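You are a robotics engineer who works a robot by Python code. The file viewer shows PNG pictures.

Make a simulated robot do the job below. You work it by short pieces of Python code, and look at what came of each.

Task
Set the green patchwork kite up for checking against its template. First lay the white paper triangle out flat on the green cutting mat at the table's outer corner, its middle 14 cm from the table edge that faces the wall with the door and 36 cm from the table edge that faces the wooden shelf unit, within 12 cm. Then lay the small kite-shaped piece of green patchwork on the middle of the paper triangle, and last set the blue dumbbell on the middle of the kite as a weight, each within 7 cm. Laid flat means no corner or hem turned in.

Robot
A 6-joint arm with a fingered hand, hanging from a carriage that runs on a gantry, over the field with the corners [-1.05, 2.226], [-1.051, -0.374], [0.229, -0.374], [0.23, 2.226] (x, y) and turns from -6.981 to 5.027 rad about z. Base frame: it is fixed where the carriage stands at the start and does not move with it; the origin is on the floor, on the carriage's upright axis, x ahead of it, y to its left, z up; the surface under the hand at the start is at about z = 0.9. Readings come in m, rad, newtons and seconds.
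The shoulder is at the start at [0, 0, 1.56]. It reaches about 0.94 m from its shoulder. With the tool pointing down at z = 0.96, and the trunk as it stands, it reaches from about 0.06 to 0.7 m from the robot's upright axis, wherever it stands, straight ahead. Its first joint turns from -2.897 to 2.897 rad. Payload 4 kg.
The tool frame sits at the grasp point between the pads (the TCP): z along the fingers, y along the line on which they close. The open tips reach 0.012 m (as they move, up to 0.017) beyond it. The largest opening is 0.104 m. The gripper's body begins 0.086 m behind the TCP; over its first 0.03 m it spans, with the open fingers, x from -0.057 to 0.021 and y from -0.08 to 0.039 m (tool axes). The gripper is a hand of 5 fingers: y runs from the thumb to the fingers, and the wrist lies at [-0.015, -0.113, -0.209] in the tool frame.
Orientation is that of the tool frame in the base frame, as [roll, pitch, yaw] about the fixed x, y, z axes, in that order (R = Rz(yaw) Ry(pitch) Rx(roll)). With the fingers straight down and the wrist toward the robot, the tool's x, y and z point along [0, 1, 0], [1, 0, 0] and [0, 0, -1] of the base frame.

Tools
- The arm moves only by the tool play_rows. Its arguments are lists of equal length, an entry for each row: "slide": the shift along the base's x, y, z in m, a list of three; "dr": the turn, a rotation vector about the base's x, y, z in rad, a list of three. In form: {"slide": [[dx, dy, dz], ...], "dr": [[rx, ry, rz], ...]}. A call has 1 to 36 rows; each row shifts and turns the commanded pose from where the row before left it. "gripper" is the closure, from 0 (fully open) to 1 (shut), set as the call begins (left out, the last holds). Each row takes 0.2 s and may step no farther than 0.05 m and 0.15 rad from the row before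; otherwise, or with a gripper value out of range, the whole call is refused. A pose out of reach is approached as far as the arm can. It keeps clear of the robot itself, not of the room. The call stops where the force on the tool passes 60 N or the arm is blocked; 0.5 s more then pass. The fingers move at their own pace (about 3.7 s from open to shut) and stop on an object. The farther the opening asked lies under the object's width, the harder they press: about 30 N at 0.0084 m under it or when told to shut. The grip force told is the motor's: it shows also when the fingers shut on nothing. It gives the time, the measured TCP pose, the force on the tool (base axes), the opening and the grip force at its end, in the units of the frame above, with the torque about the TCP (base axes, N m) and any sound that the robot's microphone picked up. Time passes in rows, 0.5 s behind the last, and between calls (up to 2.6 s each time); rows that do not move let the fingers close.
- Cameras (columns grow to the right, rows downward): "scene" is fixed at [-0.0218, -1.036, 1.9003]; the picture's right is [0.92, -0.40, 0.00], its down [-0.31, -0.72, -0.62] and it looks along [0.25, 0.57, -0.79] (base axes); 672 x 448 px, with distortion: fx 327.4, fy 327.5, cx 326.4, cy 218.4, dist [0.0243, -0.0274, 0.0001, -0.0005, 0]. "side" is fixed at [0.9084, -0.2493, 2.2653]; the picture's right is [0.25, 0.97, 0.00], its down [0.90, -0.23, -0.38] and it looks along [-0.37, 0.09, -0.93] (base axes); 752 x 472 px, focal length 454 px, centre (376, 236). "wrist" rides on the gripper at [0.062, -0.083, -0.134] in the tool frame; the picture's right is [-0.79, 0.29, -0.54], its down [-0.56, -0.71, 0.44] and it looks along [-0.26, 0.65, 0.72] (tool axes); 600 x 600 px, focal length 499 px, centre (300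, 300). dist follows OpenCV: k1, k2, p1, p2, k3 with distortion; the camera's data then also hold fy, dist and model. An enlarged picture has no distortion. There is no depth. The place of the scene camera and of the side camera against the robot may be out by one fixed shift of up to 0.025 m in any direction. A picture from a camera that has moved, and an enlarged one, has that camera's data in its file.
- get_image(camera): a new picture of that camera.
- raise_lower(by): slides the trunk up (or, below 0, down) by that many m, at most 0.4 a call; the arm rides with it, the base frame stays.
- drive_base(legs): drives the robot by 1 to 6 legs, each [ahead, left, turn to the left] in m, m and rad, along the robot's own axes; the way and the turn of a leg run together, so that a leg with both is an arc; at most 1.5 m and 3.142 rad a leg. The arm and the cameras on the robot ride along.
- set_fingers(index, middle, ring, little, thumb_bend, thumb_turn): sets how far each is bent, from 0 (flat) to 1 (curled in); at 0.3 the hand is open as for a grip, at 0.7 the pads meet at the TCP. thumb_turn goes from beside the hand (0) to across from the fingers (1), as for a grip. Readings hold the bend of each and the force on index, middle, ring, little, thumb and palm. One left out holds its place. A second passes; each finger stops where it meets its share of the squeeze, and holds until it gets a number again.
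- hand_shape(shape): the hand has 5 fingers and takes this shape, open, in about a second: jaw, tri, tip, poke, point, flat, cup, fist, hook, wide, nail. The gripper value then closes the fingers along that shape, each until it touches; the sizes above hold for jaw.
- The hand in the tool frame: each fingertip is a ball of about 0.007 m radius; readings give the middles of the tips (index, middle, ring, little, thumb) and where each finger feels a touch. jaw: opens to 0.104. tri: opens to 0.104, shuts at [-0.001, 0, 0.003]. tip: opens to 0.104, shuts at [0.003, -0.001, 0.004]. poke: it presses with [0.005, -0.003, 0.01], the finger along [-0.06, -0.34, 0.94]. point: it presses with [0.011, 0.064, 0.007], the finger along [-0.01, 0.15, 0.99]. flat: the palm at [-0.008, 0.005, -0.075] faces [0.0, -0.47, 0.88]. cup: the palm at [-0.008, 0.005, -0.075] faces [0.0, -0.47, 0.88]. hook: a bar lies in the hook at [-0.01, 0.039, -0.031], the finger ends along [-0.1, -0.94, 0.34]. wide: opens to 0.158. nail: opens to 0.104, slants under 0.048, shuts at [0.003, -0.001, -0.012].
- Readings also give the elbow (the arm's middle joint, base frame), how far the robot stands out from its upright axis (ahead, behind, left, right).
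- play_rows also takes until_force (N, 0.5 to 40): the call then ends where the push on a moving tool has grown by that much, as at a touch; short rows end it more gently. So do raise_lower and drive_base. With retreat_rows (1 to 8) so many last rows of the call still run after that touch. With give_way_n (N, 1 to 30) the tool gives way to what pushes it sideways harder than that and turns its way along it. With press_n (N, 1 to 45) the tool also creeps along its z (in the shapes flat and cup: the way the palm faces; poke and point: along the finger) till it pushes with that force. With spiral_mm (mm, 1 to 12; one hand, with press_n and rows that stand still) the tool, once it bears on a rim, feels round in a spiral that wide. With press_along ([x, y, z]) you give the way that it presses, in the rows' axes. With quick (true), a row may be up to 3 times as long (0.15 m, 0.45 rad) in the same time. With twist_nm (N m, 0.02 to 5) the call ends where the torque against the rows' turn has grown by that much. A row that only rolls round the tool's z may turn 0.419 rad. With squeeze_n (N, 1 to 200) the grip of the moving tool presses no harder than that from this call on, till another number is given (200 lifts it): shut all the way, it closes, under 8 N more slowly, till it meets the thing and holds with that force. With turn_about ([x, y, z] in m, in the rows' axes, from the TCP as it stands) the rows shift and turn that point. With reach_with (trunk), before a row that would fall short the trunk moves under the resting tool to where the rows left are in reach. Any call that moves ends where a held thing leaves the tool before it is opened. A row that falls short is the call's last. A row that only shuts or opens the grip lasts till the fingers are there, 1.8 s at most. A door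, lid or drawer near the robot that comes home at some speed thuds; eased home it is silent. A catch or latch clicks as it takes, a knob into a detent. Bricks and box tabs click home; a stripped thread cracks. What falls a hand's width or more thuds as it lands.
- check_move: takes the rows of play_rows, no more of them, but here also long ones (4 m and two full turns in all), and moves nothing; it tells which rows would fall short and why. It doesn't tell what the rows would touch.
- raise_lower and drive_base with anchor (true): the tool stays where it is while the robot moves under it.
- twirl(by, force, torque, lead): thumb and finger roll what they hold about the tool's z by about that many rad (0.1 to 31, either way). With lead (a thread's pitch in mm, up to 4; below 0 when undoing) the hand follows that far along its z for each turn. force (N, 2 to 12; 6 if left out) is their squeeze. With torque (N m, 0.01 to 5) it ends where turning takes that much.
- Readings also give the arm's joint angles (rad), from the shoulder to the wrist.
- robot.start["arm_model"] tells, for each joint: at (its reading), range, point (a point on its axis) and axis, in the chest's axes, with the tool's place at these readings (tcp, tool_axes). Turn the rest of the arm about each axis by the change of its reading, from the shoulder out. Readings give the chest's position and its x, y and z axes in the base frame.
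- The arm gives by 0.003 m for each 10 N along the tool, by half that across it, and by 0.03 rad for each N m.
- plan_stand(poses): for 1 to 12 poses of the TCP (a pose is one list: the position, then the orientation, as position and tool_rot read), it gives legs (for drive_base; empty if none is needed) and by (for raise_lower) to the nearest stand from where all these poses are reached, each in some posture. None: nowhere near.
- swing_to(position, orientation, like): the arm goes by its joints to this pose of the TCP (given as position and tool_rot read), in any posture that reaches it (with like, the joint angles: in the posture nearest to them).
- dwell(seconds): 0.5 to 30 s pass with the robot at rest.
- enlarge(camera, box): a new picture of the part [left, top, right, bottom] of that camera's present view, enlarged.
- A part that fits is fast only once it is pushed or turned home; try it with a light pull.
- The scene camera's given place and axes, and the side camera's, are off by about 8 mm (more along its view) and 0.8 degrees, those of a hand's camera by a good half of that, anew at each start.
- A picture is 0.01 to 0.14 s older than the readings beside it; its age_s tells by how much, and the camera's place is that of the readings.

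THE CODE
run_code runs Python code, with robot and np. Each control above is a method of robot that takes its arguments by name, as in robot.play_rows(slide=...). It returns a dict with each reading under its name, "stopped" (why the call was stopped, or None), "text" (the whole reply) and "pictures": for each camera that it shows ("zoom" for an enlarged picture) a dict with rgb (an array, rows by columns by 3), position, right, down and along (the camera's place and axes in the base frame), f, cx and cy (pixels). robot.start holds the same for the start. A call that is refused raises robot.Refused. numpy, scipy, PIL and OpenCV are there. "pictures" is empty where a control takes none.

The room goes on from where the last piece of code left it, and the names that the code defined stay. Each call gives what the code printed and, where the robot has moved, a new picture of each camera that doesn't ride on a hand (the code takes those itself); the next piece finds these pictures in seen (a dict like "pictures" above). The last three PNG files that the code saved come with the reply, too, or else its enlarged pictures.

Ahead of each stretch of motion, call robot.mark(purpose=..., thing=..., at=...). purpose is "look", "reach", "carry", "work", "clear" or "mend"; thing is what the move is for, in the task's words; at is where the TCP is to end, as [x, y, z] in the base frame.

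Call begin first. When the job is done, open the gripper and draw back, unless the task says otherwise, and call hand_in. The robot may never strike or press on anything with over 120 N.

Request:
begin()

```text
The code runs in /workdir/runs/start0.
time: 0.0
position: [0.3252, -0.2773, 0.9818]
tool_rot: [3.141, 0.001, 1.571]
ft_force: [-0.1, -0.1, 0.0]
moment: [-0.01, -0.02, -0.02]
width: 0.1037
gripper_force: 0.1
shape: jaw
bend: [0.3, 0.3, 0.3, 0.3, 0.3, 0.98]
finger forces: [0.0, 0.1, 0.0, 0.1, 0.0, 0.0]
fingertips: [[0.0105, 0.058, 0.0027], [-0.01, 0.0591, 0.0036], [-0.0317, 0.0582, 0.0001], [-0.0551, 0.0551, -0.0178], [-0.0005, -0.0593, 0.0025]]
joint angles: [1.157, 0.127, 0.0, 1.578, -1.335, -0.969, 0.22]
elbow: [0.0306, -0.0783, 1.1918]
trunk travel left (down, up): [-0.51, 0.088]
robot x, y, heading: [-0.0016, -0.0006, 0.003]
stands out: [0.401, 0.094, 0.094, 0.354]
chest position: [-0.0012, -0.0, 1.5605]
chest axes: [[1.0, 0.0, 0.0], [0.0, 1.0, 0.0], [0.0, 0.0, 1.0]]
at 0 s; pictures: scene, side
```

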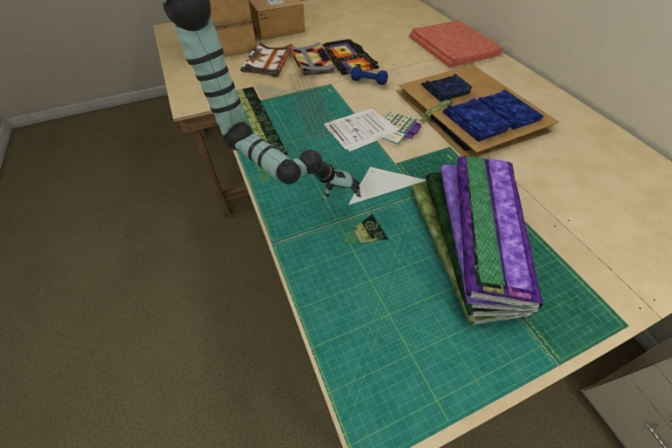

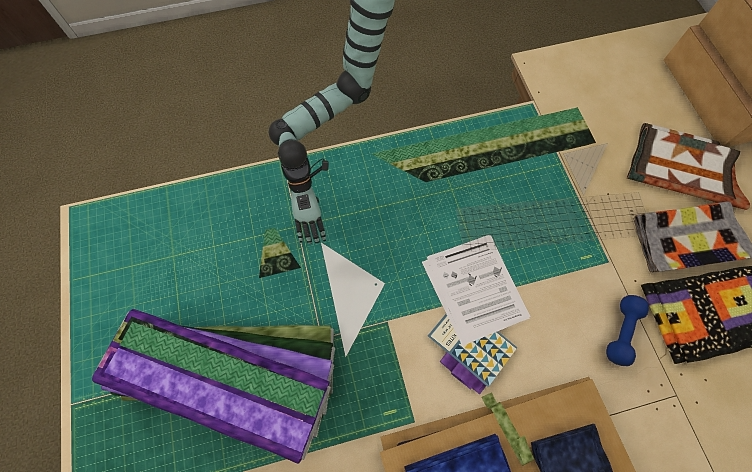

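```python
import numpy as np, cv2
from PIL import Image
print(robot.start.keys())
for k,v in robot.start.items():
    if k not in('pictures','text'): print(k,v)
for c,p in robot.start['pictures'].items():
    print(c,{k:(v if k!='rgb' else v.shape) for k,v in p.items()})
w=robot.get_image(camera='wrist')
print(w['text'])
p=w['pictures']['wrist']
print({k:(v if k!='rgb' else v.shape) for k,v in p.items()})
Image.fromarray(p['rgb']).save('w.png')
z=robot.enlarge(camera='side',box=[230,190,430,370])
Image.fromarray(z['pictures']['zoom']['rgb']).save('z1.png')
print({k:(v if k!='rgb' else v.shape) for k,v in z['pictures']['zoom'].items()})
z2=robot.enlarge(camera='scene',box=[300,140,450,260])
Image.fromarray(z2['pictures']['zoom']['rgb']).save('z2.png')
```

```text
dict_keys(['stopped', 'text', 'time', 'position', 'tool_rot', 'ft_force', 'moment', 'width', 'gripper_force', 'shape', 'bend', 'finger forces', 'fingertips', 'joint angles', 'elbow', 'trunk travel left (down, up)', 'robot x, y, heading', 'stands out', 'chest position', 'chest axes', 'pictures', 'arm_model'])
stopped None
time 0.0
position [0.3252, -0.2773, 0.9818]
tool_rot [3.141, 0.001, 1.571]
ft_force [-0.1, -0.1, 0.0]
moment [-0.01, -0.02, -0.02]
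width 0.1037
gripper_force 0.1
shape jaw
bend [0.3, 0.3, 0.3, 0.3, 0.3, 0.98]
finger forces [0.0, 0.1, 0.0, 0.1, 0.0, 0.0]
fingertips [[0.0105, 0.058, 0.0027], [-0.01, 0.0591, 0.0036], [-0.0317, 0.0582, 0.0001], [-0.0551, 0.0551, -0.0178], [-0.0005, -0.0593, 0.0025]]
joint angles [1.157, 0.127, 0.0, 1.578, -1.335, -0.969, 0.22]
elbow [0.0306, -0.0783, 1.1918]
trunk travel left (down, up) [-0.51, 0.088]
robot x, y, heading [-0.0016, -0.0006, 0.003]
stands out [0.401, 0.094, 0.094, 0.354]
chest position [-0.0012, -0.0, 1.5605]
chest axes [[1.0, 0.0, 0.0], [0.0, 1.0, 0.0], [0.0, 0.0, 1.0]]
arm_model {'at': [1.15663, 0.12811, 0.0, 1.5783, -1.335, -0.96883, 0.21974], 'range': [[-2.86234, 2.86234], [-1.15192, 2.16421], [0.0, 0.0], [0.03491, 2.56563], [-1.46608, 1.46608], [-2.00713, 2.00713], [-3.00197, 3.00197]], 'point': [[0.0, 0.0, 0.1028], [0.0, 0.0, 0.0], [0.0058, -0.0132, -0.1118], [0.0343, -0.078, -0.368], [0.1344, -0.3057, -0.372], [0.2113, -0.2917, -0.3695], [0.2534, -0.2917, -0.4254]], 'axis': [[0.0, 0.0, -1.0], [-0.9154, -0.4025, 0.0], [0.0, 0.0, 0.0], [-0.9154, -0.4025, 0.0], [0.0544, -0.1236, -0.9908], [0.1739, -0.976, 0.1313], [0.6016, -0.0003, -0.7988]], 'slides': [False, False, False, False, False, False, False], 'tcp': [0.3247, -0.2768, -0.5788], 'tool_axes': [[0.0002, 1.0, -0.0002], [1.0, -0.0002, -0.0002], [-0.0002, -0.0002, -1.0]]}
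scene {'position': array([-0.0218, -1.036 ,  1.9003]), 'right': array([ 0.9179, -0.3967,  0.    ]), 'down': array([-0.3118, -0.7214, -0.6183]), 'along': array([ 0.2453,  0.5676, -0.7859]), 'f': 327.4, 'cx': 326.4, 'cy': 218.4, 'fy': 327.5, 'dist': array([ 0.0243, -0.0274,  0.0001, -0.0005,  0.    ]), 'model': 'radial', 'age_s': 0.059, 'rgb': (448, 672, 3)}
wrist {'position': array([ 0.2416, -0.2151,  1.1144]), 'right': array([ 0.288 , -0.7894,  0.5422]), 'down': array([-0.7064, -0.5574, -0.4362]), 'along': array([ 0.6466, -0.2573, -0.7181]), 'f': 498.8, 'cx': 300.0, 'cy': 300.0, 'age_s': 0.034, 'rgb': (600, 600, 3)}
side {'position': array([ 0.9084, -0.2493,  2.2653]), 'right': array([0.2499, 0.9683, 0.    ]), 'down': array([ 0.8964, -0.2314, -0.378 ]), 'along': array([-0.366 ,  0.0945, -0.9258]), 'f': 454.4, 'cx': 376.0, 'cy': 236.0, 'age_s': 0.099, 'rgb': (472, 752, 3)}
taken
{'position': array([ 0.2416, -0.2151,  1.1144]), 'right': array([ 0.288 , -0.7894,  0.5422]), 'down': array([-0.7064, -0.5574, -0.4362]), 'along': array([ 0.6466, -0.2573, -0.7181]), 'f': 498.8, 'cx': 300.0, 'cy': 300.0, 'age_s': 0.034, 'rgb': (600, 600, 3)}
{'position': array([ 0.9084, -0.2493,  2.2653]), 'right': array([0.2499, 0.9683, 0.    ]), 'down': array([ 0.8964, -0.2314, -0.378 ]), 'along': array([-0.366 ,  0.0945, -0.9258]), 'f': 1191.6, 'cx': 496.6, 'cy': 120.6, 'age_s': 0.099, 'rgb': (472, 752, 3)}
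at 0 s; pictures: w.png, z1.png, z2.png
```

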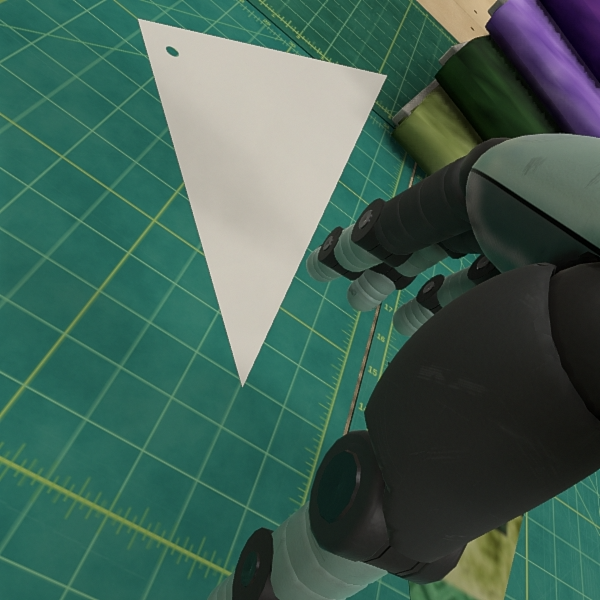

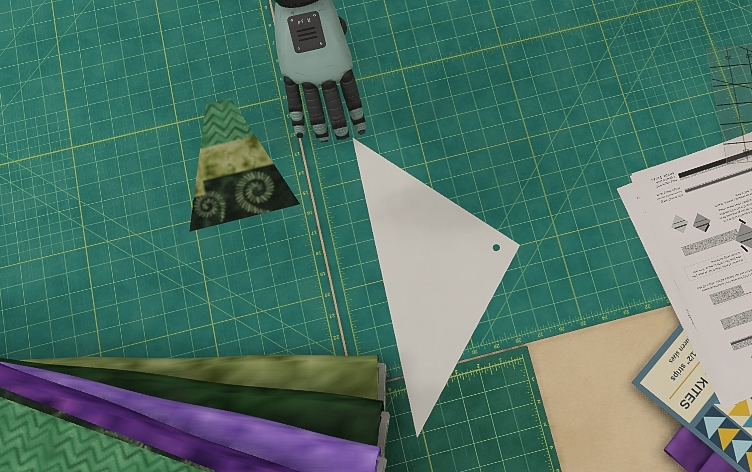

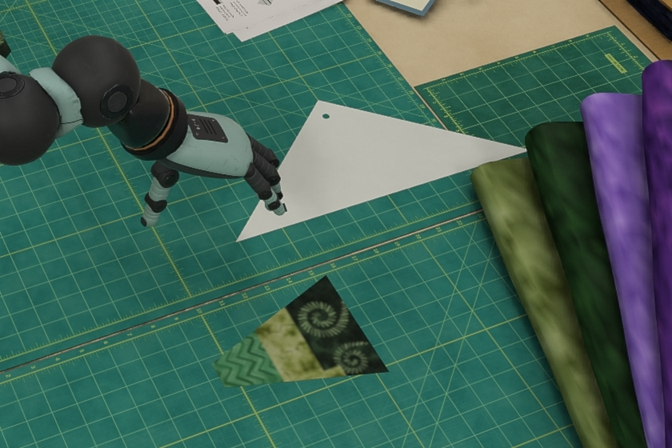

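```python
S=robot.start['pictures']
def ray(p,u,v):
    f=p['f'];fy=p.get('fy',f)
    if 'dist' in p and p['dist'] is not None:
        K=np.array([[f,0,p['cx']],[0,fy,p['cy']],[0,0,1.]])
        x,y=cv2.undistortPoints(np.array([[[u,v]]],float),K,np.array(p['dist'],float))[0,0]
    else: x=(u-p['cx'])/f;y=(v-p['cy'])/fy
    d=np.array(p['along'])+x*np.array(p['right'])+y*np.array(p['down'])
    return np.array(p['position']),d/np.linalg.norm(d)
def hit(p,u,v,z=0.9):
    o,d=ray(p,u,v);return o+d*(z-o[2])/d[2]
def proj(p,P):
    q=np.array(P)-p['position'];x=q@p['right']/(q@p['along']);y=q@p['down']/(q@p['along'])
    if 'dist' in p and p['dist'] is not None:
        k=p['dist'];r2=x*x+y*y;s=1+k[0]*r2+k[1]*r2*r2;x*=s;y*=s
    return np.array([p['cx']+p['f']*x,p['cy']+p.get('fy',p['f'])*y])
def tri(*obs):
    A=np.zeros((3,3));b=np.zeros(3);rs=[]
    for p,u,v in obs:
        o,d=ray(p,u,v);M=np.eye(3)-np.outer(d,d);A+=M;b+=M@o;rs.append((o,M))
    X=np.linalg.solve(A,b);return X,[float(np.linalg.norm(M@(X-o))) for o,M in rs]
np.set_printoptions(precision=4,suppress=True)
Z1=z['pictures']['zoom'];Z2=z2['pictures']['zoom'];W0=p
for n,a,b,c in [('near',(353,137),(236,241),(243,387)),('apex',(520,244),(318,100),(138,18)),('far',(417,437),(527,150),(386,75))]:
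    print(n,tri((Z1,*a),(Z2,*b),(W0,*c)),hit(Z1,*a),hit(Z2,*b),hit(W0,*c))
for n,a,b in [('k1',(208,103),(222,387)),('k2',(231,100),(213,364)),('k3',(300,205),(326,276)),('k4',(190,231),(388,372))]:
    print(n,tri((Z1,*a),(Z2,*b)),hit(Z1,*a),hit(Z2,*b))
print('table side',[hit(S['side'],*q) for q in [(61,206),(62,470),(533,100)]])
print('table scene',[hit(S['scene'],*q) for q in [(342,447),(232,150),(405,447),(671,315)]])
for i,(c,b) in enumerate([('side',[0,0,250,157]),('scene',[500,320,672,448]),('side',[560,270,720,390])]):
    zz=robot.enlarge(camera=c,box=b)['pictures']['zoom'];Image.fromarray(zz['rgb']).save(f'e{i}.png')
ZD1=zz
```

```text
near (array([ 0.3684, -0.2873,  0.9161]), [0.01498983719213133, 0.024774497641341833, 0.014490862059573248]) [ 0.3456 -0.2865  0.9   ] [ 0.3986 -0.2836  0.9   ] [ 0.3644 -0.2813  0.9   ]
apex (array([ 0.5497, -0.1269,  0.9164]), [0.015913948949305954, 0.026511379199696098, 0.014734928685138428]) [ 0.5288 -0.1226  0.9   ] [ 0.5836 -0.1237  0.9   ] [ 0.5569 -0.1111  0.9   ]
far (array([ 0.7334, -0.2933,  0.9137]), [0.01560136289452402, 0.020810337978952743, 0.01144107530415941]) [ 0.7159 -0.2914  0.9   ] [ 0.7639 -0.2921  0.9   ] [ 0.7502 -0.2862  0.9   ]
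k1 (array([ 0.284 , -0.4567,  0.9357]), [0.014482370074786402, 0.014482370074786413]) [ 0.2559 -0.452   0.9   ] [ 0.3042 -0.4479  0.9   ]
k2 (array([ 0.2873, -0.4291,  0.9358]), [0.014664941953003175, 0.014664941953003031]) [ 0.2591 -0.4236  0.9   ] [ 0.3077 -0.4196  0.9   ]
k3 (array([ 0.4391, -0.3745,  0.934 ]), [0.015378903501951521, 0.01537890350195154]) [ 0.4157 -0.3663  0.9   ] [ 0.4644 -0.3647  0.9   ]
k4 (array([ 0.4372, -0.5039,  0.9344]), [0.014410923625600544, 0.01441092362560048]) [ 0.415  -0.4995  0.9   ] [ 0.4626 -0.4969  0.9   ]
table side [array([ 0.0015, -1.1003,  0.9   ]), array([ 0.8145, -1.0947,  0.9   ]), array([-0.0122,  0.5879,  0.9   ])]
table scene [array([ 0.0379, -0.9966,  0.9   ]), array([0.0488, 0.2303, 0.9   ]), array([ 0.1826, -1.0593,  0.9   ]), array([ 1.144, -1.109,  0.9  ])]
at 0 s; pictures: e0.png, e1.png, e2.png
```

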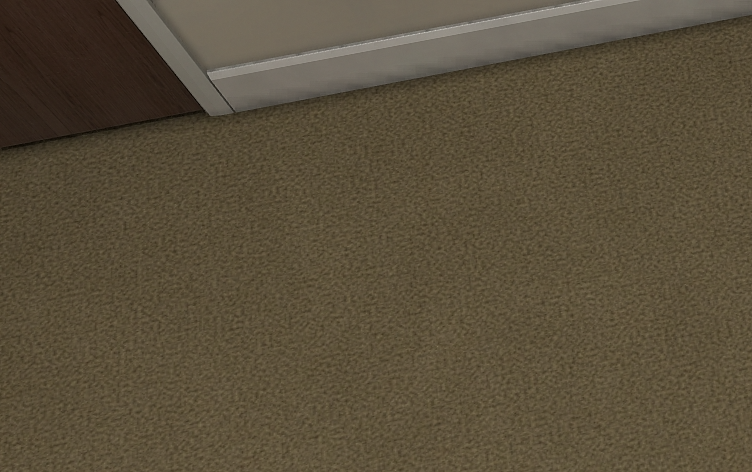

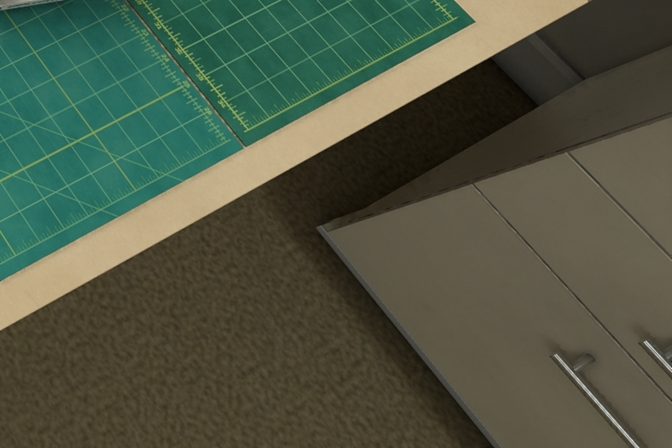

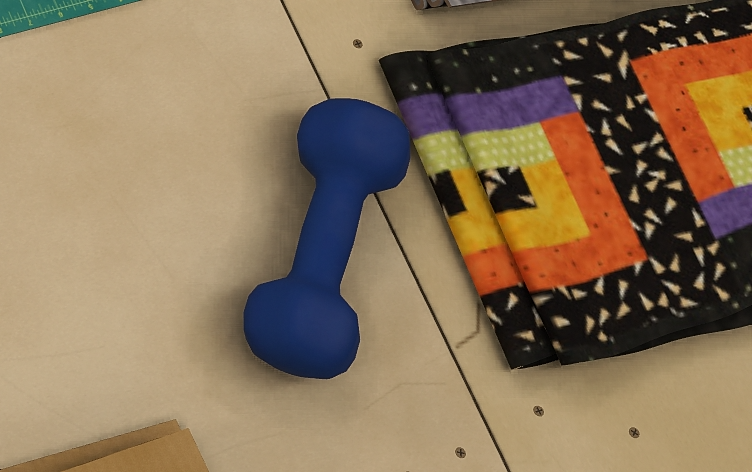

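```python
from scipy.spatial.transform import Rotation as Rot
from scipy.optimize import least_squares
AM=robot.start['arm_model']
def fk(q):
    P=np.array(AM['tcp']);R=np.array(AM['tool_axes']).T
    pts=[np.array(x) for x in AM['point']]
    for i in range(6,-1,-1):
        ax=np.array(AM['axis'][i])
        if np.linalg.norm(ax)<.5: continue
        M=Rot.from_rotvec(ax/np.linalg.norm(ax)*(q[i]-AM['at'][i])).as_matrix();o=np.array(AM['point'][i])
        P=o+M@(P-o);R=M@R
        for j in range(i+1,7): pts[j]=o+M@(pts[j]-o)
    return P,R,pts
idx=[0,1,3,4,5,6];rg=np.array(AM['range'])[idx]
def ik(P,rpy,base=(0,0,0),h=1.5605,q0=None):
    B=Rot.from_euler('z',base[2]).as_matrix()
    Pl=B.T@(np.array(P)-[base[0],base[1],h]);Rl=B.T@Rot.from_euler('xyz',rpy).as_matrix()
    def full(x):
        q=np.zeros(7);q[idx]=x;return q
    def res(x):
        p_,R_,_=fk(full(x));return np.r_[p_-Pl,0.3*Rot.from_matrix(R_@Rl.T).as_rotvec()]
    x0=np.clip(np.array(AM['at'] if q0 is None else q0)[idx],rg[:,0]+1e-3,rg[:,1]-1e-3)
    s=least_squares(res,x0,bounds=(rg[:,0],rg[:,1]))
    q=full(s.x);pts=fk(q)[2]
    return q,float(np.linalg.norm(s.fun)),[round(float(pts[i][2]+h),3) for i in (3,4,5)]
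for b in [(0,0,0),(0.2,0,0),(0.2,0.2,0),(0.1,0.1,0)]:
    for yaw in [0,0.4,0.8,np.pi]:
        print(b,yaw,ik([0.557,-0.215,0.917],[np.pi,0,yaw],b))
for b in [(-0.2,-0.37,0),(0,-0.37,0),(-0.1,-0.3,0),(0,-0.2,0)]:
    for yaw in [np.pi/2,1.2,0]:
        print(b,yaw,ik([0.17,-0.73,0.917],[np.pi,0,yaw],b))
print(robot.plan_stand(poses=[[0.557,-0.215,0.917,np.pi,0,0]])['text'])
print(robot.check_move(slide=[[0.232,0.062,0],[0,0,-0.065]],dr=[[0,0,-1.571],[0,0,0]])['text'])
zz=robot.enlarge(camera='scene',box=[330,50,410,104])['pictures']['zoom'];Image.fromarray(zz['rgb']).save('e0.png');ZD2=zz
zz=robot.enlarge(camera='wrist',box=[280,20,440,180])['pictures']['zoom'];Image.fromarray(zz['rgb']).save('e1.png')
zz=robot.enlarge(camera='wrist',box=[200,290,400,490])['pictures']['zoom'];Image.fromarray(zz['rgb']).save('e2.png')
```

```text
(0, 0, 0) 0 (array([ 0.0877,  0.8419,  0.    ,  0.1187,  0.8288, -0.6577,  0.8519]), 0.01898481031701415, [1.338, 1.166, 1.136])
(0, 0, 0) 0.4 (array([ 0.1252,  0.585 ,  0.    ,  0.6274,  0.7466, -0.6971,  0.4072]), 9.591713082969016e-12, [1.268, 1.146, 1.126])
(0, 0, 0) 0.8 (array([ 0.2397,  0.4124,  0.    ,  0.9418,  0.4222, -0.732 ,  0.147 ]), 2.8212796754407444e-12, [1.231, 1.142, 1.126])
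(0, 0, 0) 3.141592653589793 (array([ 0.6004,  0.9457,  0.    ,  0.0349, -0.8817, -0.9456, -1.4118]), 0.09375339280297068, [1.371, 1.203, 1.175])
(0.2, 0, 0) 0 (array([ 0.0732,  0.1452,  0.    ,  1.3098,  1.3477, -0.9078,  0.1887]), 1.4762233497260006e-11, [1.194, 1.128, 1.126])
(0.2, 0, 0) 0.4 (array([ 0.1751, -0.0332,  0.    ,  1.5363,  0.9248, -0.8861,  0.0901]), 2.9758563456633955e-12, [1.184, 1.129, 1.126])
(0.2, 0, 0) 0.8 (array([ 0.4233, -0.1396,  0.    ,  1.6501,  0.3228, -0.868 ,  0.0318]), 3.912159279494778e-11, [1.183, 1.131, 1.126])
(0.2, 0, 0) 3.141592653589793 (array([ 0.8683,  0.8316,  0.    ,  0.0349, -1.1589, -1.1329, -1.4248]), 0.0009564999351420466, [1.335, 1.147, 1.127])
(0.2, 0.2, 0) 0 (array([ 0.5997,  0.3517,  0.    ,  1.027 ,  0.7964, -0.8024,  0.229 ]), 5.5475077372490254e-09, [1.221, 1.137, 1.126])
(0.2, 0.2, 0) 0.4 (array([ 0.7493,  0.2312,  0.    ,  1.2149,  0.3651, -0.8097,  0.0739]), 9.402141066395745e-14, [1.203, 1.135, 1.126])
(0.2, 0.2, 0) 0.8 (array([ 0.9447,  0.2237,  0.    ,  1.227 , -0.151 , -0.8064, -0.03  ]), 3.8954494846211995e-12, [1.202, 1.136, 1.126])
(0.2, 0.2, 0) 3.141592653589793 (array([ 1.0408,  0.9373,  0.    ,  0.0349, -0.8536, -1.2157, -1.8397]), 0.0842234504436047, [1.368, 1.199, 1.17])
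(0.1, 0.1, 0) 0 (array([ 0.2963,  0.5076,  0.    ,  0.7557,  0.9526, -0.7866,  0.4226]), 1.2281418197761468e-11, [1.25, 1.14, 1.126])
(0.1, 0.1, 0) 0.4 (array([ 0.3926,  0.3207,  0.    ,  1.0796,  0.6481, -0.7956,  0.1712]), 1.684964118151882e-11, [1.216, 1.137, 1.126])
(0.1, 0.1, 0) 0.8 (array([ 0.5623,  0.2376,  0.    ,  1.2076,  0.1802, -0.8016,  0.0373]), 2.165248959338691e-10, [1.204, 1.136, 1.126])
(0.1, 0.1, 0) 3.141592653589793 (array([ 0.8267,  0.9317,  0.    ,  0.0349, -0.9219, -1.084 , -1.5834]), 0.08077122856050632, [1.366, 1.196, 1.169])
(-0.2, -0.37, 0) 1.5707963267948966 (array([ 1.106 ,  0.3657,  0.    ,  1.0005, -0.9004, -0.8141, -0.2679]), 1.811302986862259e-11, [1.223, 1.136, 1.126])
(-0.2, -0.37, 0) 1.2 (array([ 1.008 ,  0.2069,  0.    ,  1.2459, -0.5573, -0.8273, -0.1038]), 1.8098490377963903e-10, [1.2, 1.134, 1.126])
(-0.2, -0.37, 0) 0 (array([ 0.4608,  0.2966,  0.    ,  1.1068,  0.936 , -0.8373,  0.225 ]), 2.173604141013369e-08, [1.212, 1.134, 1.126])
(0, -0.37, 0) 1.5707963267948966 (array([ 1.6265,  0.231 ,  0.    ,  1.1846, -1.4213, -0.9178, -0.257 ]), 1.3455466568238756e-09, [1.203, 1.128, 1.126])
(0, -0.37, 0) 1.2 (array([ 1.6073,  0.0487,  0.    ,  1.4388, -1.137 , -0.8938, -0.126 ]), 1.3373761997285284e-09, [1.187, 1.129, 1.126])
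(0, -0.37, 0) 0 (array([ 0.8399, -0.1436,  0.    ,  1.6512,  0.6791, -0.8768,  0.0661]), 2.2960002559621035e-14, [1.183, 1.13, 1.126])
(-0.1, -0.3, 0) 1.5707963267948966 (array([ 1.377 ,  0.472 ,  0.    ,  0.8122, -1.0521, -0.8231, -0.4204]), 7.4211078720997e-14, [1.243, 1.137, 1.126])
(-0.1, -0.3, 0) 1.2 (array([ 1.3267,  0.277 ,  0.    ,  1.1403, -0.8128, -0.8274, -0.1857]), 5.052451066359903e-10, [1.209, 1.134, 1.126])
(-0.1, -0.3, 0) 0 (array([ 0.7668,  0.18  ,  0.    ,  1.2798,  0.7108, -0.8442,  0.1205]), 1.345456248907599e-09, [1.197, 1.133, 1.126])
(0, -0.2, 0) 1.5707963267948966 (array([ 1.5711,  0.8461,  0.    ,  0.1037, -0.8667, -0.6901, -0.9065]), 0.01787177492856388, [1.339, 1.166, 1.136])
(0, -0.2, 0) 1.2 (array([ 1.571 ,  0.5841,  0.    ,  0.6212, -0.8536, -0.7314, -0.4643]), 4.760399197309283e-10, [1.268, 1.145, 1.126])
(0, -0.2, 0) 0 (array([ 1.1528,  0.259 ,  0.    ,  1.1757,  0.3579, -0.7989,  0.0791]), 5.821079966417435e-10, [1.207, 1.136, 1.126])
legs: [[0.226, 0.0, 0.0]]
by: 0.0
would fall short: row 2 (row 2: the arm can't take that pose from this posture; short by 0.042 m and 0.0 rad; the last pose is in reach with the trunk moved by -0.1 m; with reach_with the robot looks for a place from which the rows are in reach)
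fingertips at the last pose, as now bent (base frame): [[0.568, -0.273, 0.913], [0.547, -0.274, 0.912], [0.526, -0.274, 0.916], [0.502, -0.27, 0.934], [0.557, -0.156, 0.914]]
at 0 s; pictures: scene, side, e0.png, e1.png, e2.png
```

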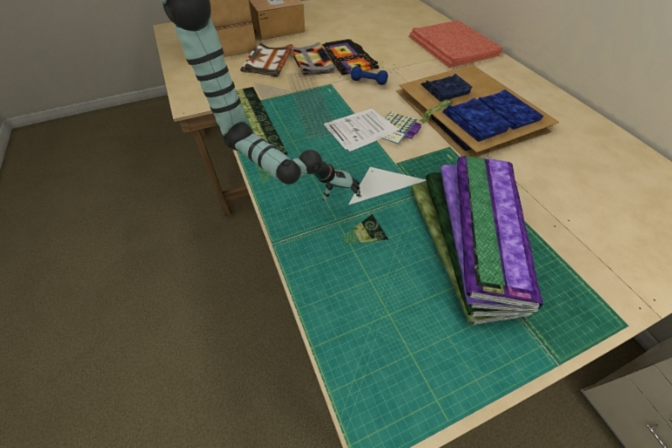

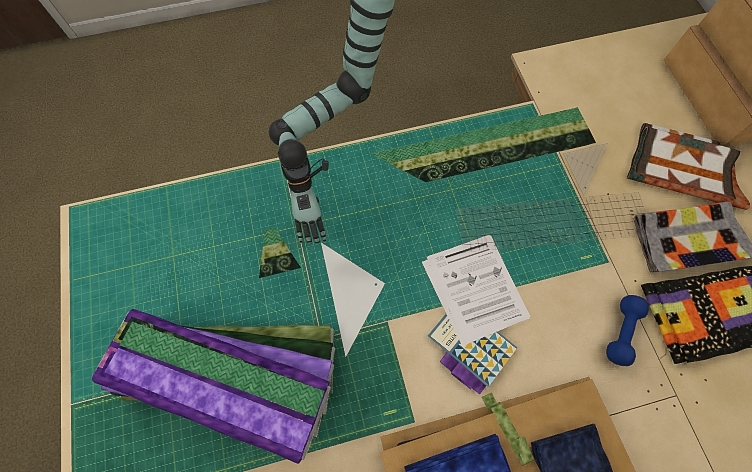

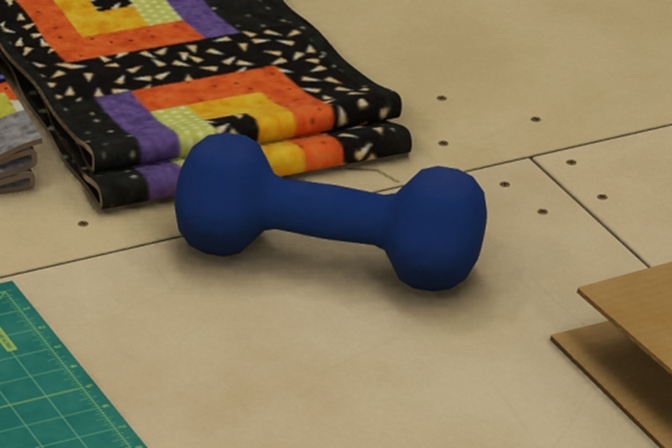

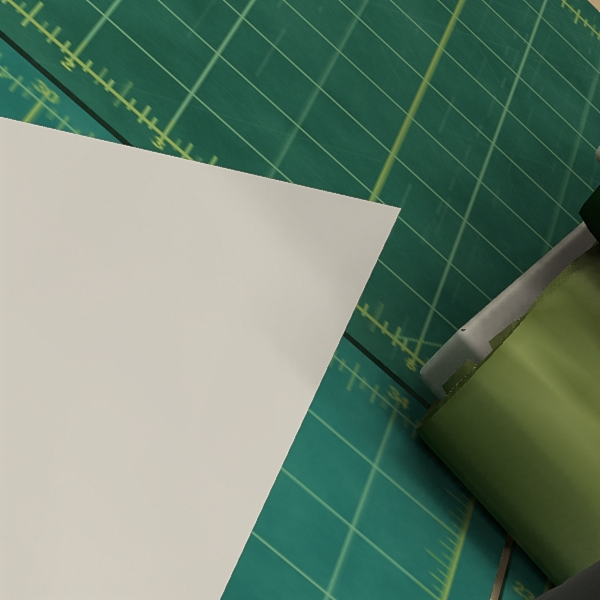

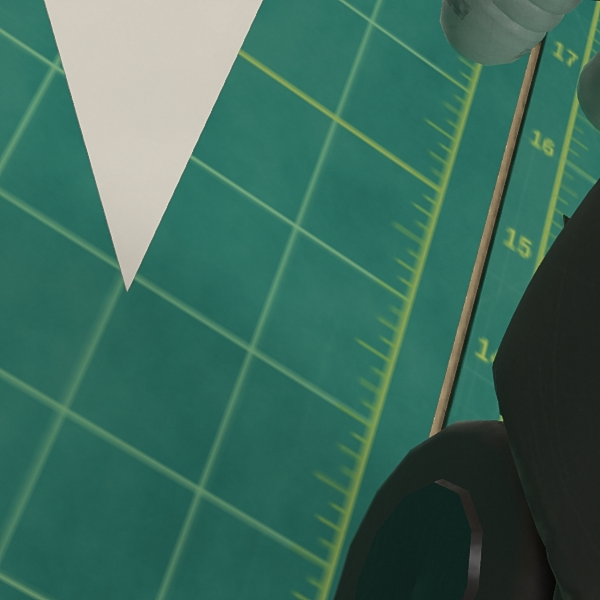

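```python
last=robot.start
def show(r,keys=('stopped','time','position','tool_rot','ft_force','moment','width','gripper_force','finger forces','fingertips','joint angles','robot x, y, heading','chest position')):
    global last;last=r
    for k in keys: print(' ',k,r.get(k))
    print()
def curR(): return Rot.from_euler('xyz',last['tool_rot'])
def rows_path(pts,yaw=None,R=None,v=0.035,w=0.11,n=None,rot_span=(0,1)):
    from scipy.interpolate import PchipInterpolator
    P=np.array([last['position']]+list(pts),float)
    s=np.r_[0,np.cumsum(np.linalg.norm(np.diff(P,axis=0),axis=1)+1e-6)]
    f=PchipInterpolator(s/s[-1],P)
    Rt=R if R is not None else (Rot.from_euler('xyz',[np.pi,0,yaw]) if yaw is not None else curR())
    rv=(Rt*curR().inv()).as_rotvec()
    if n is None: n=int(min(36,max(3,np.ceil(1.3*max(s[-1]/v,np.linalg.norm(rv)/w/(rot_span[1]-rot_span[0]))))))
    t=np.linspace(0,1,n+1);e=0.45*t+0.55*(1-np.cos(np.pi*t))/2
    er=np.clip((e-rot_span[0])/(rot_span[1]-rot_span[0]),0,1)
    return np.diff(f(e),axis=0).tolist(),(np.diff(er)[:,None]*rv).tolist()
def go(pts,yaw=None,R=None,v=0.035,w=0.11,n=None,rot_span=(0,1),**kw):
    sl,dr=rows_path(pts,yaw,R,v,w,n,rot_span)
    r=robot.play_rows(slide=sl,dr=dr,**kw);show(r);return r
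def wrist(name='w.png'):
    p=robot.get_image(camera='wrist')['pictures']['wrist'];Image.fromarray(p['rgb']).save(name);return p
def zoom(c,box,name):
    p=robot.enlarge(camera=c,box=[int(b) for b in box])['pictures']['zoom'];Image.fromarray(p['rgb']).save(name);return p
robot.mark(purpose='reach',thing='white paper triangle',at=[0.553,-0.22,0.917])
show(robot.drive_base(legs=[[0.19,0.06,0]]))
go([[0.553,-0.22,0.935]],yaw=0,gripper=0.45)
W1=wrist();zoom('scene',[300,120,450,220],'z2.png');zoom('side',[280,220,440,370],'z1.png');
```

```text
stopped None
  time 1.7
  position [0.5147, -0.2163, 0.9812]
  tool_rot [3.141, 0.001, 1.571]
  ft_force [0.0, -0.5, 1.0]
  moment [0.02, 0.01, -0.04]
  width 0.1037
  gripper_force 0.1
  finger forces [0.0, 0.0, 0.1, 0.1, 0.0, 0.0]
  fingertips [[0.0105, 0.058, 0.0027], [-0.01, 0.0591, 0.0036], [-0.0317, 0.0582, 0.0001], [-0.0551, 0.0551, -0.0178], [-0.0005, -0.0593, 0.0025]]
  joint angles [1.157, 0.127, 0.0, 1.578, -1.335, -0.969, 0.22]
  robot x, y, heading [0.1889, 0.0618, -0.004]
  chest position [0.1889, 0.06, 1.5598]

  stopped None
  time 6.0
  position [0.5529, -0.2197, 0.9339]
  tool_rot [-3.139, -0.005, 0.001]
  ft_force [0.3, 0.5, 0.4]
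  moment [-0.01, 0.01, 0.01]
  width 0.0575
  gripper_force 0.0
  finger forces [0.1, 0.0, 0.0, 0.0, 0.0, 0.1]
  fingertips [[0.0085, 0.0354, 0.0039], [-0.0099, 0.0356, 0.0042], [-0.0286, 0.036, 0.0005], [-0.0506, 0.0364, -0.0121], [-0.0005, -0.0367, 0.0039]]
  joint angles [0.257, 0.194, 0.0, 1.316, 1.236, -0.909, 0.101]
  robot x, y, heading [0.1894, 0.062, -0.004]
  chest position [0.1893, 0.0603, 1.5598]
at 6 s; pictures: scene, side, w.png, z2.png, z1.png
```

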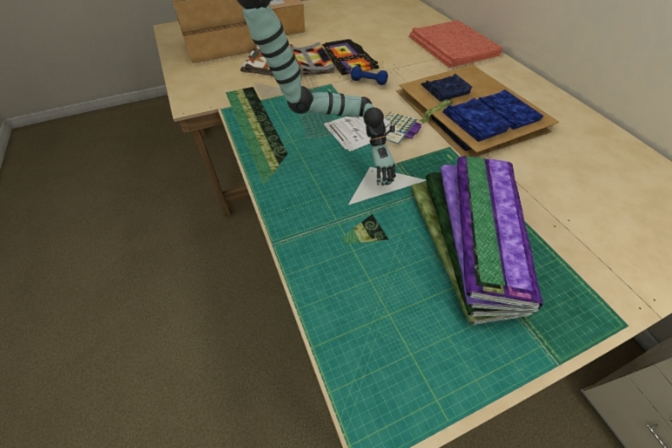

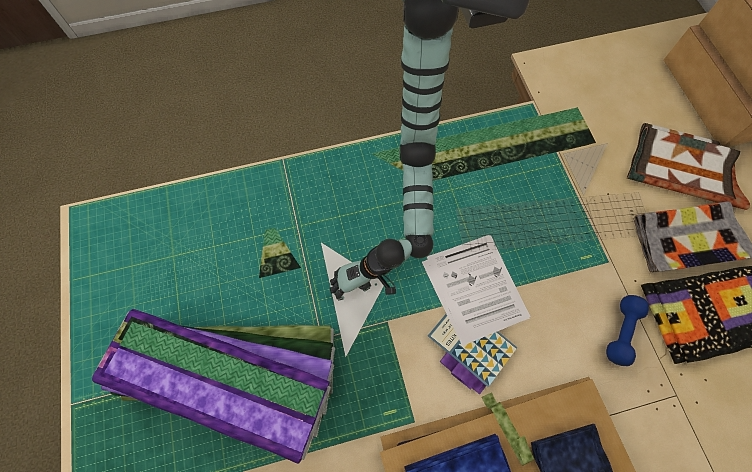

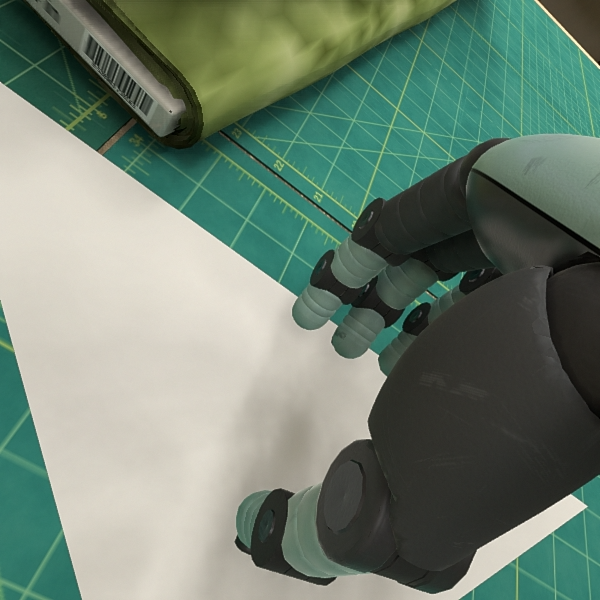

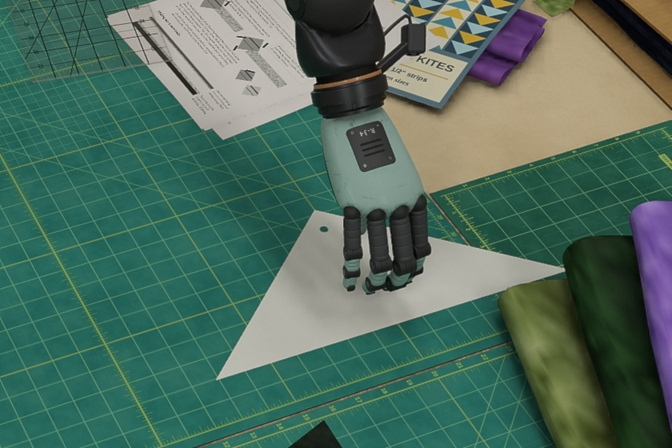

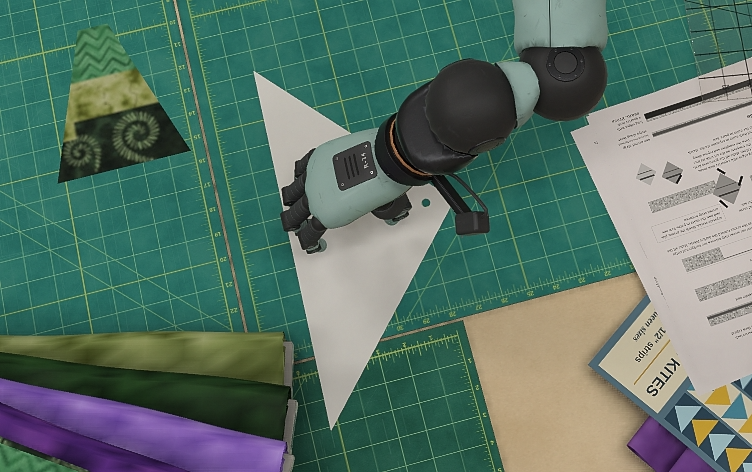

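```python
print(tri((W0,243,387),(W1,587,507)),hit(W1,587,507),hit(W1,0,83),hit(W1,290,290),hit(W1,80,598))
r=robot.play_rows(slide=[[0,0.0005,-0.004]]*4+[[0,0,-0.002]]*8,dr=[[0,0,0]]*12,until_force=3);show(r)
W2=wrist()
```

```text
(array([ 0.3587, -0.2781,  0.9098]), [0.00019108458213979292, 0.0001910845821396886]) [ 0.3432 -0.2864  0.9   ] [ 0.7054 -0.2919  0.9   ] [ 0.5601 -0.291   0.9   ] [ 0.5805 -0.1508  0.9   ]
  stopped stopped in row 9: the force on the tool changed by as much as was asked; the commanded pose now lies on the row's line, as far along as the tool got
  time 8.3
  position [0.5517, -0.2177, 0.9138]
  tool_rot [-3.14, -0.004, 0.002]
  ft_force [0.2, -0.7, 0.2]
  moment [0.0, 0.02, 0.0]
  width 0.0578
  gripper_force 0.0
  finger forces [0.1, 0.1, 0.0, 0.1, 0.1, 0.0]
  fingertips [[0.0091, 0.0346, 0.0043], [-0.0097, 0.0354, 0.004], [-0.0286, 0.036, 0.0005], [-0.0506, 0.0364, -0.0121], [-0.0005, -0.0367, 0.0039]]
  joint angles [0.258, 0.188, 0.0, 1.25, 1.148, -0.883, 0.206]
  robot x, y, heading [0.1894, 0.062, -0.004]
  chest position [0.1891, 0.0595, 1.5596]
at 8 s; pictures: scene, side, w.png
```

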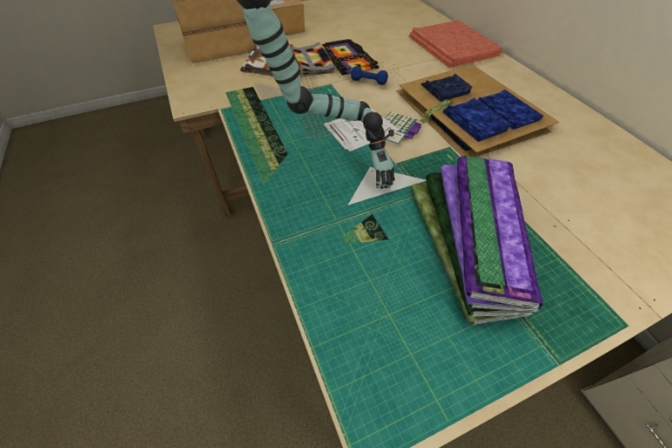

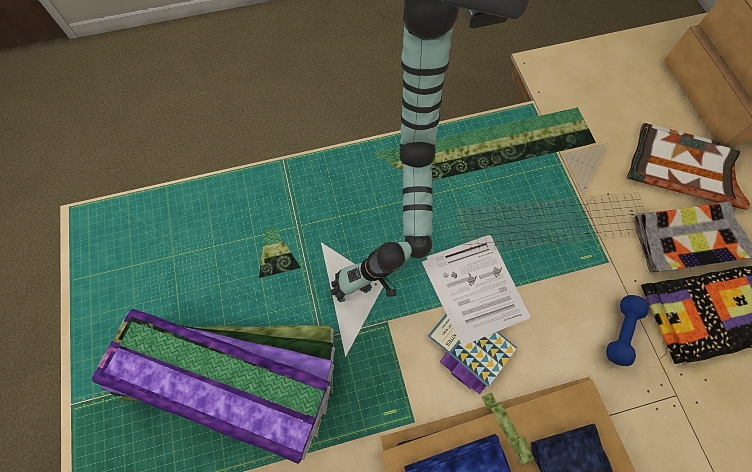

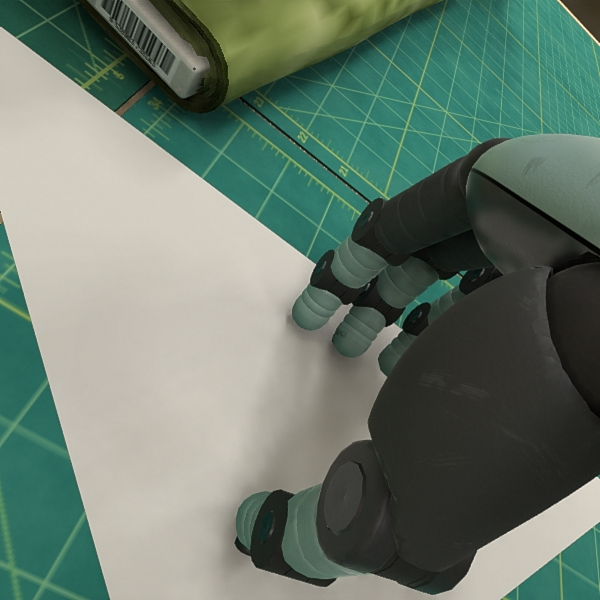

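```python
def still(n,**kw):
    r=robot.play_rows(slide=[[0,0,0]]*n,dr=[[0,0,0]]*n,**kw);show(r);return r
still(4,press_n=6)
r=still(12,press_n=6,gripper=1.0,squeeze_n=15)
print(r['text'])
W3=wrist();zoom('scene',[330,140,450,220],'z2.png');zoom('side',[280,220,440,370],'z1.png');
```

```text
stopped None
  time 9.2
  position [0.553, -0.2195, 0.9134]
  tool_rot [3.139, -0.003, 0.002]
  ft_force [-0.3, 0.6, 5.6]
  moment [-0.14, 0.05, 0.02]
  width 0.0574
  gripper_force 0.1
  finger forces [0.0, 0.1, 0.0, 0.1, 0.0, 0.0]
  fingertips [[0.0091, 0.0346, 0.0043], [-0.0101, 0.0344, 0.0044], [-0.0286, 0.036, 0.0005], [-0.0506, 0.0364, -0.0121], [-0.0005, -0.0367, 0.0039]]
  joint angles [0.258, 0.188, 0.0, 1.246, 1.147, -0.878, 0.208]
  robot x, y, heading [0.1894, 0.062, -0.004]
  chest position [0.1892, 0.0595, 1.5596]

  stopped stopped in row 3: the held thing left the tool; the commanded pose is now the measured one
  time 12.1
  position [0.5518, -0.22, 0.9134]
  tool_rot [3.141, -0.003, 0.002]
  ft_force [-0.3, -1.2, 4.2]
  moment [-0.07, 0.02, 0.02]
  width 0.0159
  gripper_force 0.0
  finger forces [0.1, 0.0, 0.0, 0.0, 0.0, 0.0]
  fingertips [[0.0059, 0.0115, 0.004], [-0.0108, 0.0253, 0.0046], [-0.0272, 0.0128, 0.001], [-0.0451, 0.0151, -0.0123], [0.0, -0.0106, 0.0035]]
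  joint angles [0.262, 0.188, 0.0, 1.248, 1.145, -0.88, 0.208]
  robot x, y, heading [0.1894, 0.062, -0.004]
  chest position [0.189, 0.0593, 1.5596]

time: 12.1
position: [0.5518, -0.22, 0.9134]
tool_rot: [3.141, -0.003, 0.002]
ft_force: [-0.3, -1.2, 4.2]
mean force: [-0.11, -0.43, 3.75]
moment: [-0.07, 0.02, 0.02]
width: 0.0159
gripper_force: 0.0
shape: jaw
bend: [0.67, 0.56, 0.65, 0.65, 0.66, 1.0]
finger forces: [0.1, 0.0, 0.0, 0.0, 0.0, 0.0]
fingertips: [[0.0059, 0.0115, 0.004], [-0.0108, 0.0253, 0.0046], [-0.0272, 0.0128, 0.001], [-0.0451, 0.0151, -0.0123], [0.0, -0.0106, 0.0035]]
joint angles: [0.262, 0.188, 0.0, 1.248, 1.145, -0.88, 0.208]
elbow: [0.2945, 0.0327, 1.1976]
joints allow a turn about the tool's z of: [1.047, -2.618]
trunk travel left (down, up): [-0.51, 0.088]
robot x, y, heading: [0.1894, 0.062, -0.004]
stands out: [0.441, 0.094, 0.094, 0.342]
chest position: [0.189, 0.0593, 1.5596]
chest axes: [[1.0, 0.0, 0.0001], [0.0, 1.0, -0.0003], [-0.0001, 0.0003, 1.0]]
stopped in row 3: the held thing left the tool; the commanded pose is now the measured one
at 12 s; pictures: scene, side, w.png, z2.png, z1.png
```

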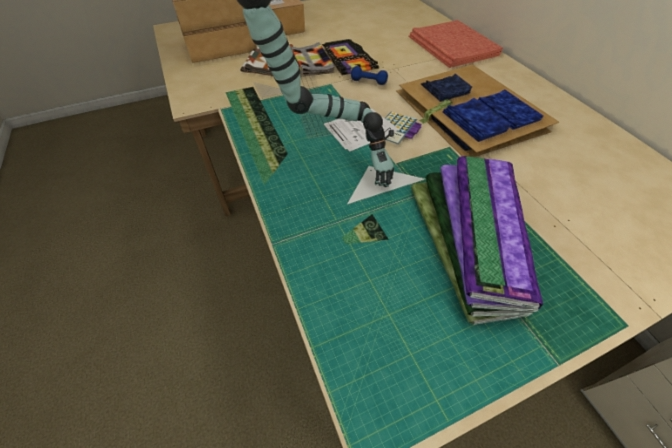

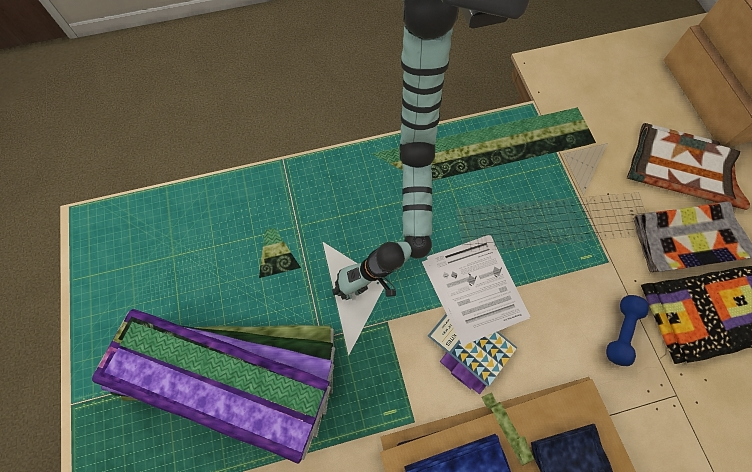

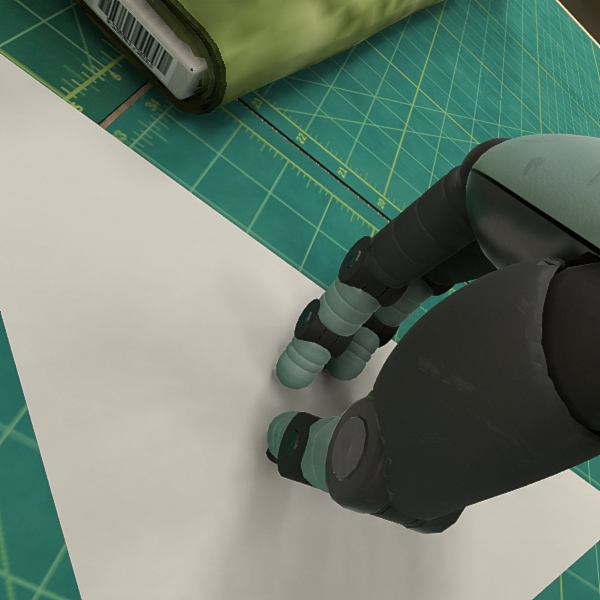

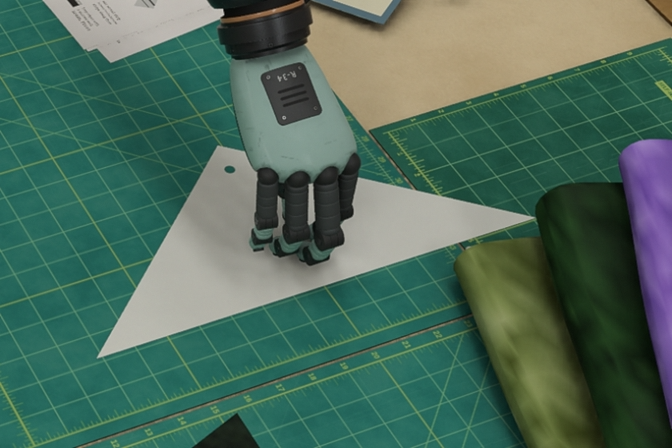

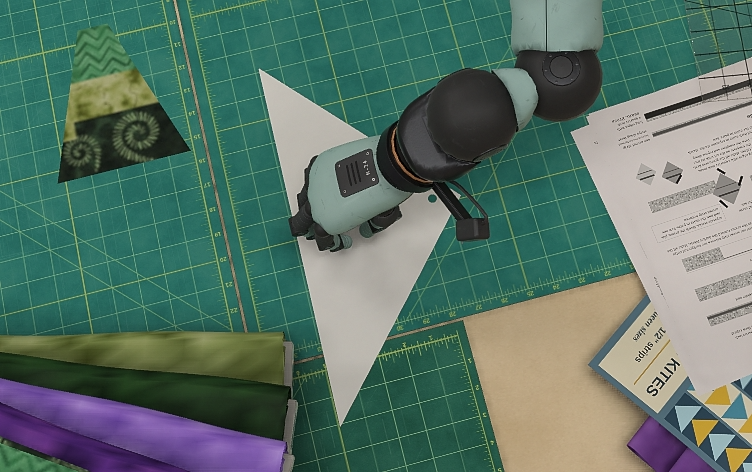

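```python
ZS=0.902
Zs=zoom('side',[280,220,440,370],'z1.png')
print('wrist0',[hit(W0,*q,ZS) for q in [(243,387),(138,18),(386,75)]])
print('wrist1',hit(W1,587,507,ZS),hit(W1,0,83,ZS),hit(W1,290,290,ZS),hit(W1,80,598,ZS),hit(W1,0,300,ZS))
print('wrist3',hit(W3,0,54,ZS),hit(W3,322,289,ZS),hit(W3,598,472,ZS),hit(W3,82,598,ZS),hit(W3,0,312,ZS),hit(W3,528,598,ZS),hit(W3,599,540,ZS))
print('side now',[hit(Zs,*q,ZS) for q in [(260,68),(341,425),(432,198)]])
print('tip side', hit(Zs,347,242,0.909), np.array(last['position'])+curR().apply(last['fingertips'][0]))
Zb=zoom('side',[200,110,460,300],'z2.png')
```

```text
wrist0 [array([ 0.3633, -0.2807,  0.902 ]), array([ 0.554, -0.112,  0.902]), array([ 0.7454, -0.2856,  0.902 ])]
wrist1 [ 0.3464 -0.2847  0.902 ] [ 0.7043 -0.2901  0.902 ] [ 0.5607 -0.2892  0.902 ] [ 0.5809 -0.1506  0.902 ] [ 0.6491 -0.2131  0.902 ]
wrist3 [ 0.7005 -0.2823  0.902 ] [ 0.5534 -0.2816  0.902 ] [ 0.366 -0.292  0.902] [ 0.5834 -0.149   0.902 ] [ 0.6415 -0.2005  0.902 ] [ 0.4226 -0.2088  0.902 ] [ 0.371  -0.2538  0.902 ]
side now [array([ 0.3458, -0.28  ,  0.902 ]), array([ 0.7142, -0.2811,  0.902 ]), array([ 0.5235, -0.1441,  0.902 ])]
tip side [ 0.5477 -0.2357  0.909 ] [ 0.5577 -0.2315  0.9094]
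at 12 s; pictures: z1.png, z2.png
```

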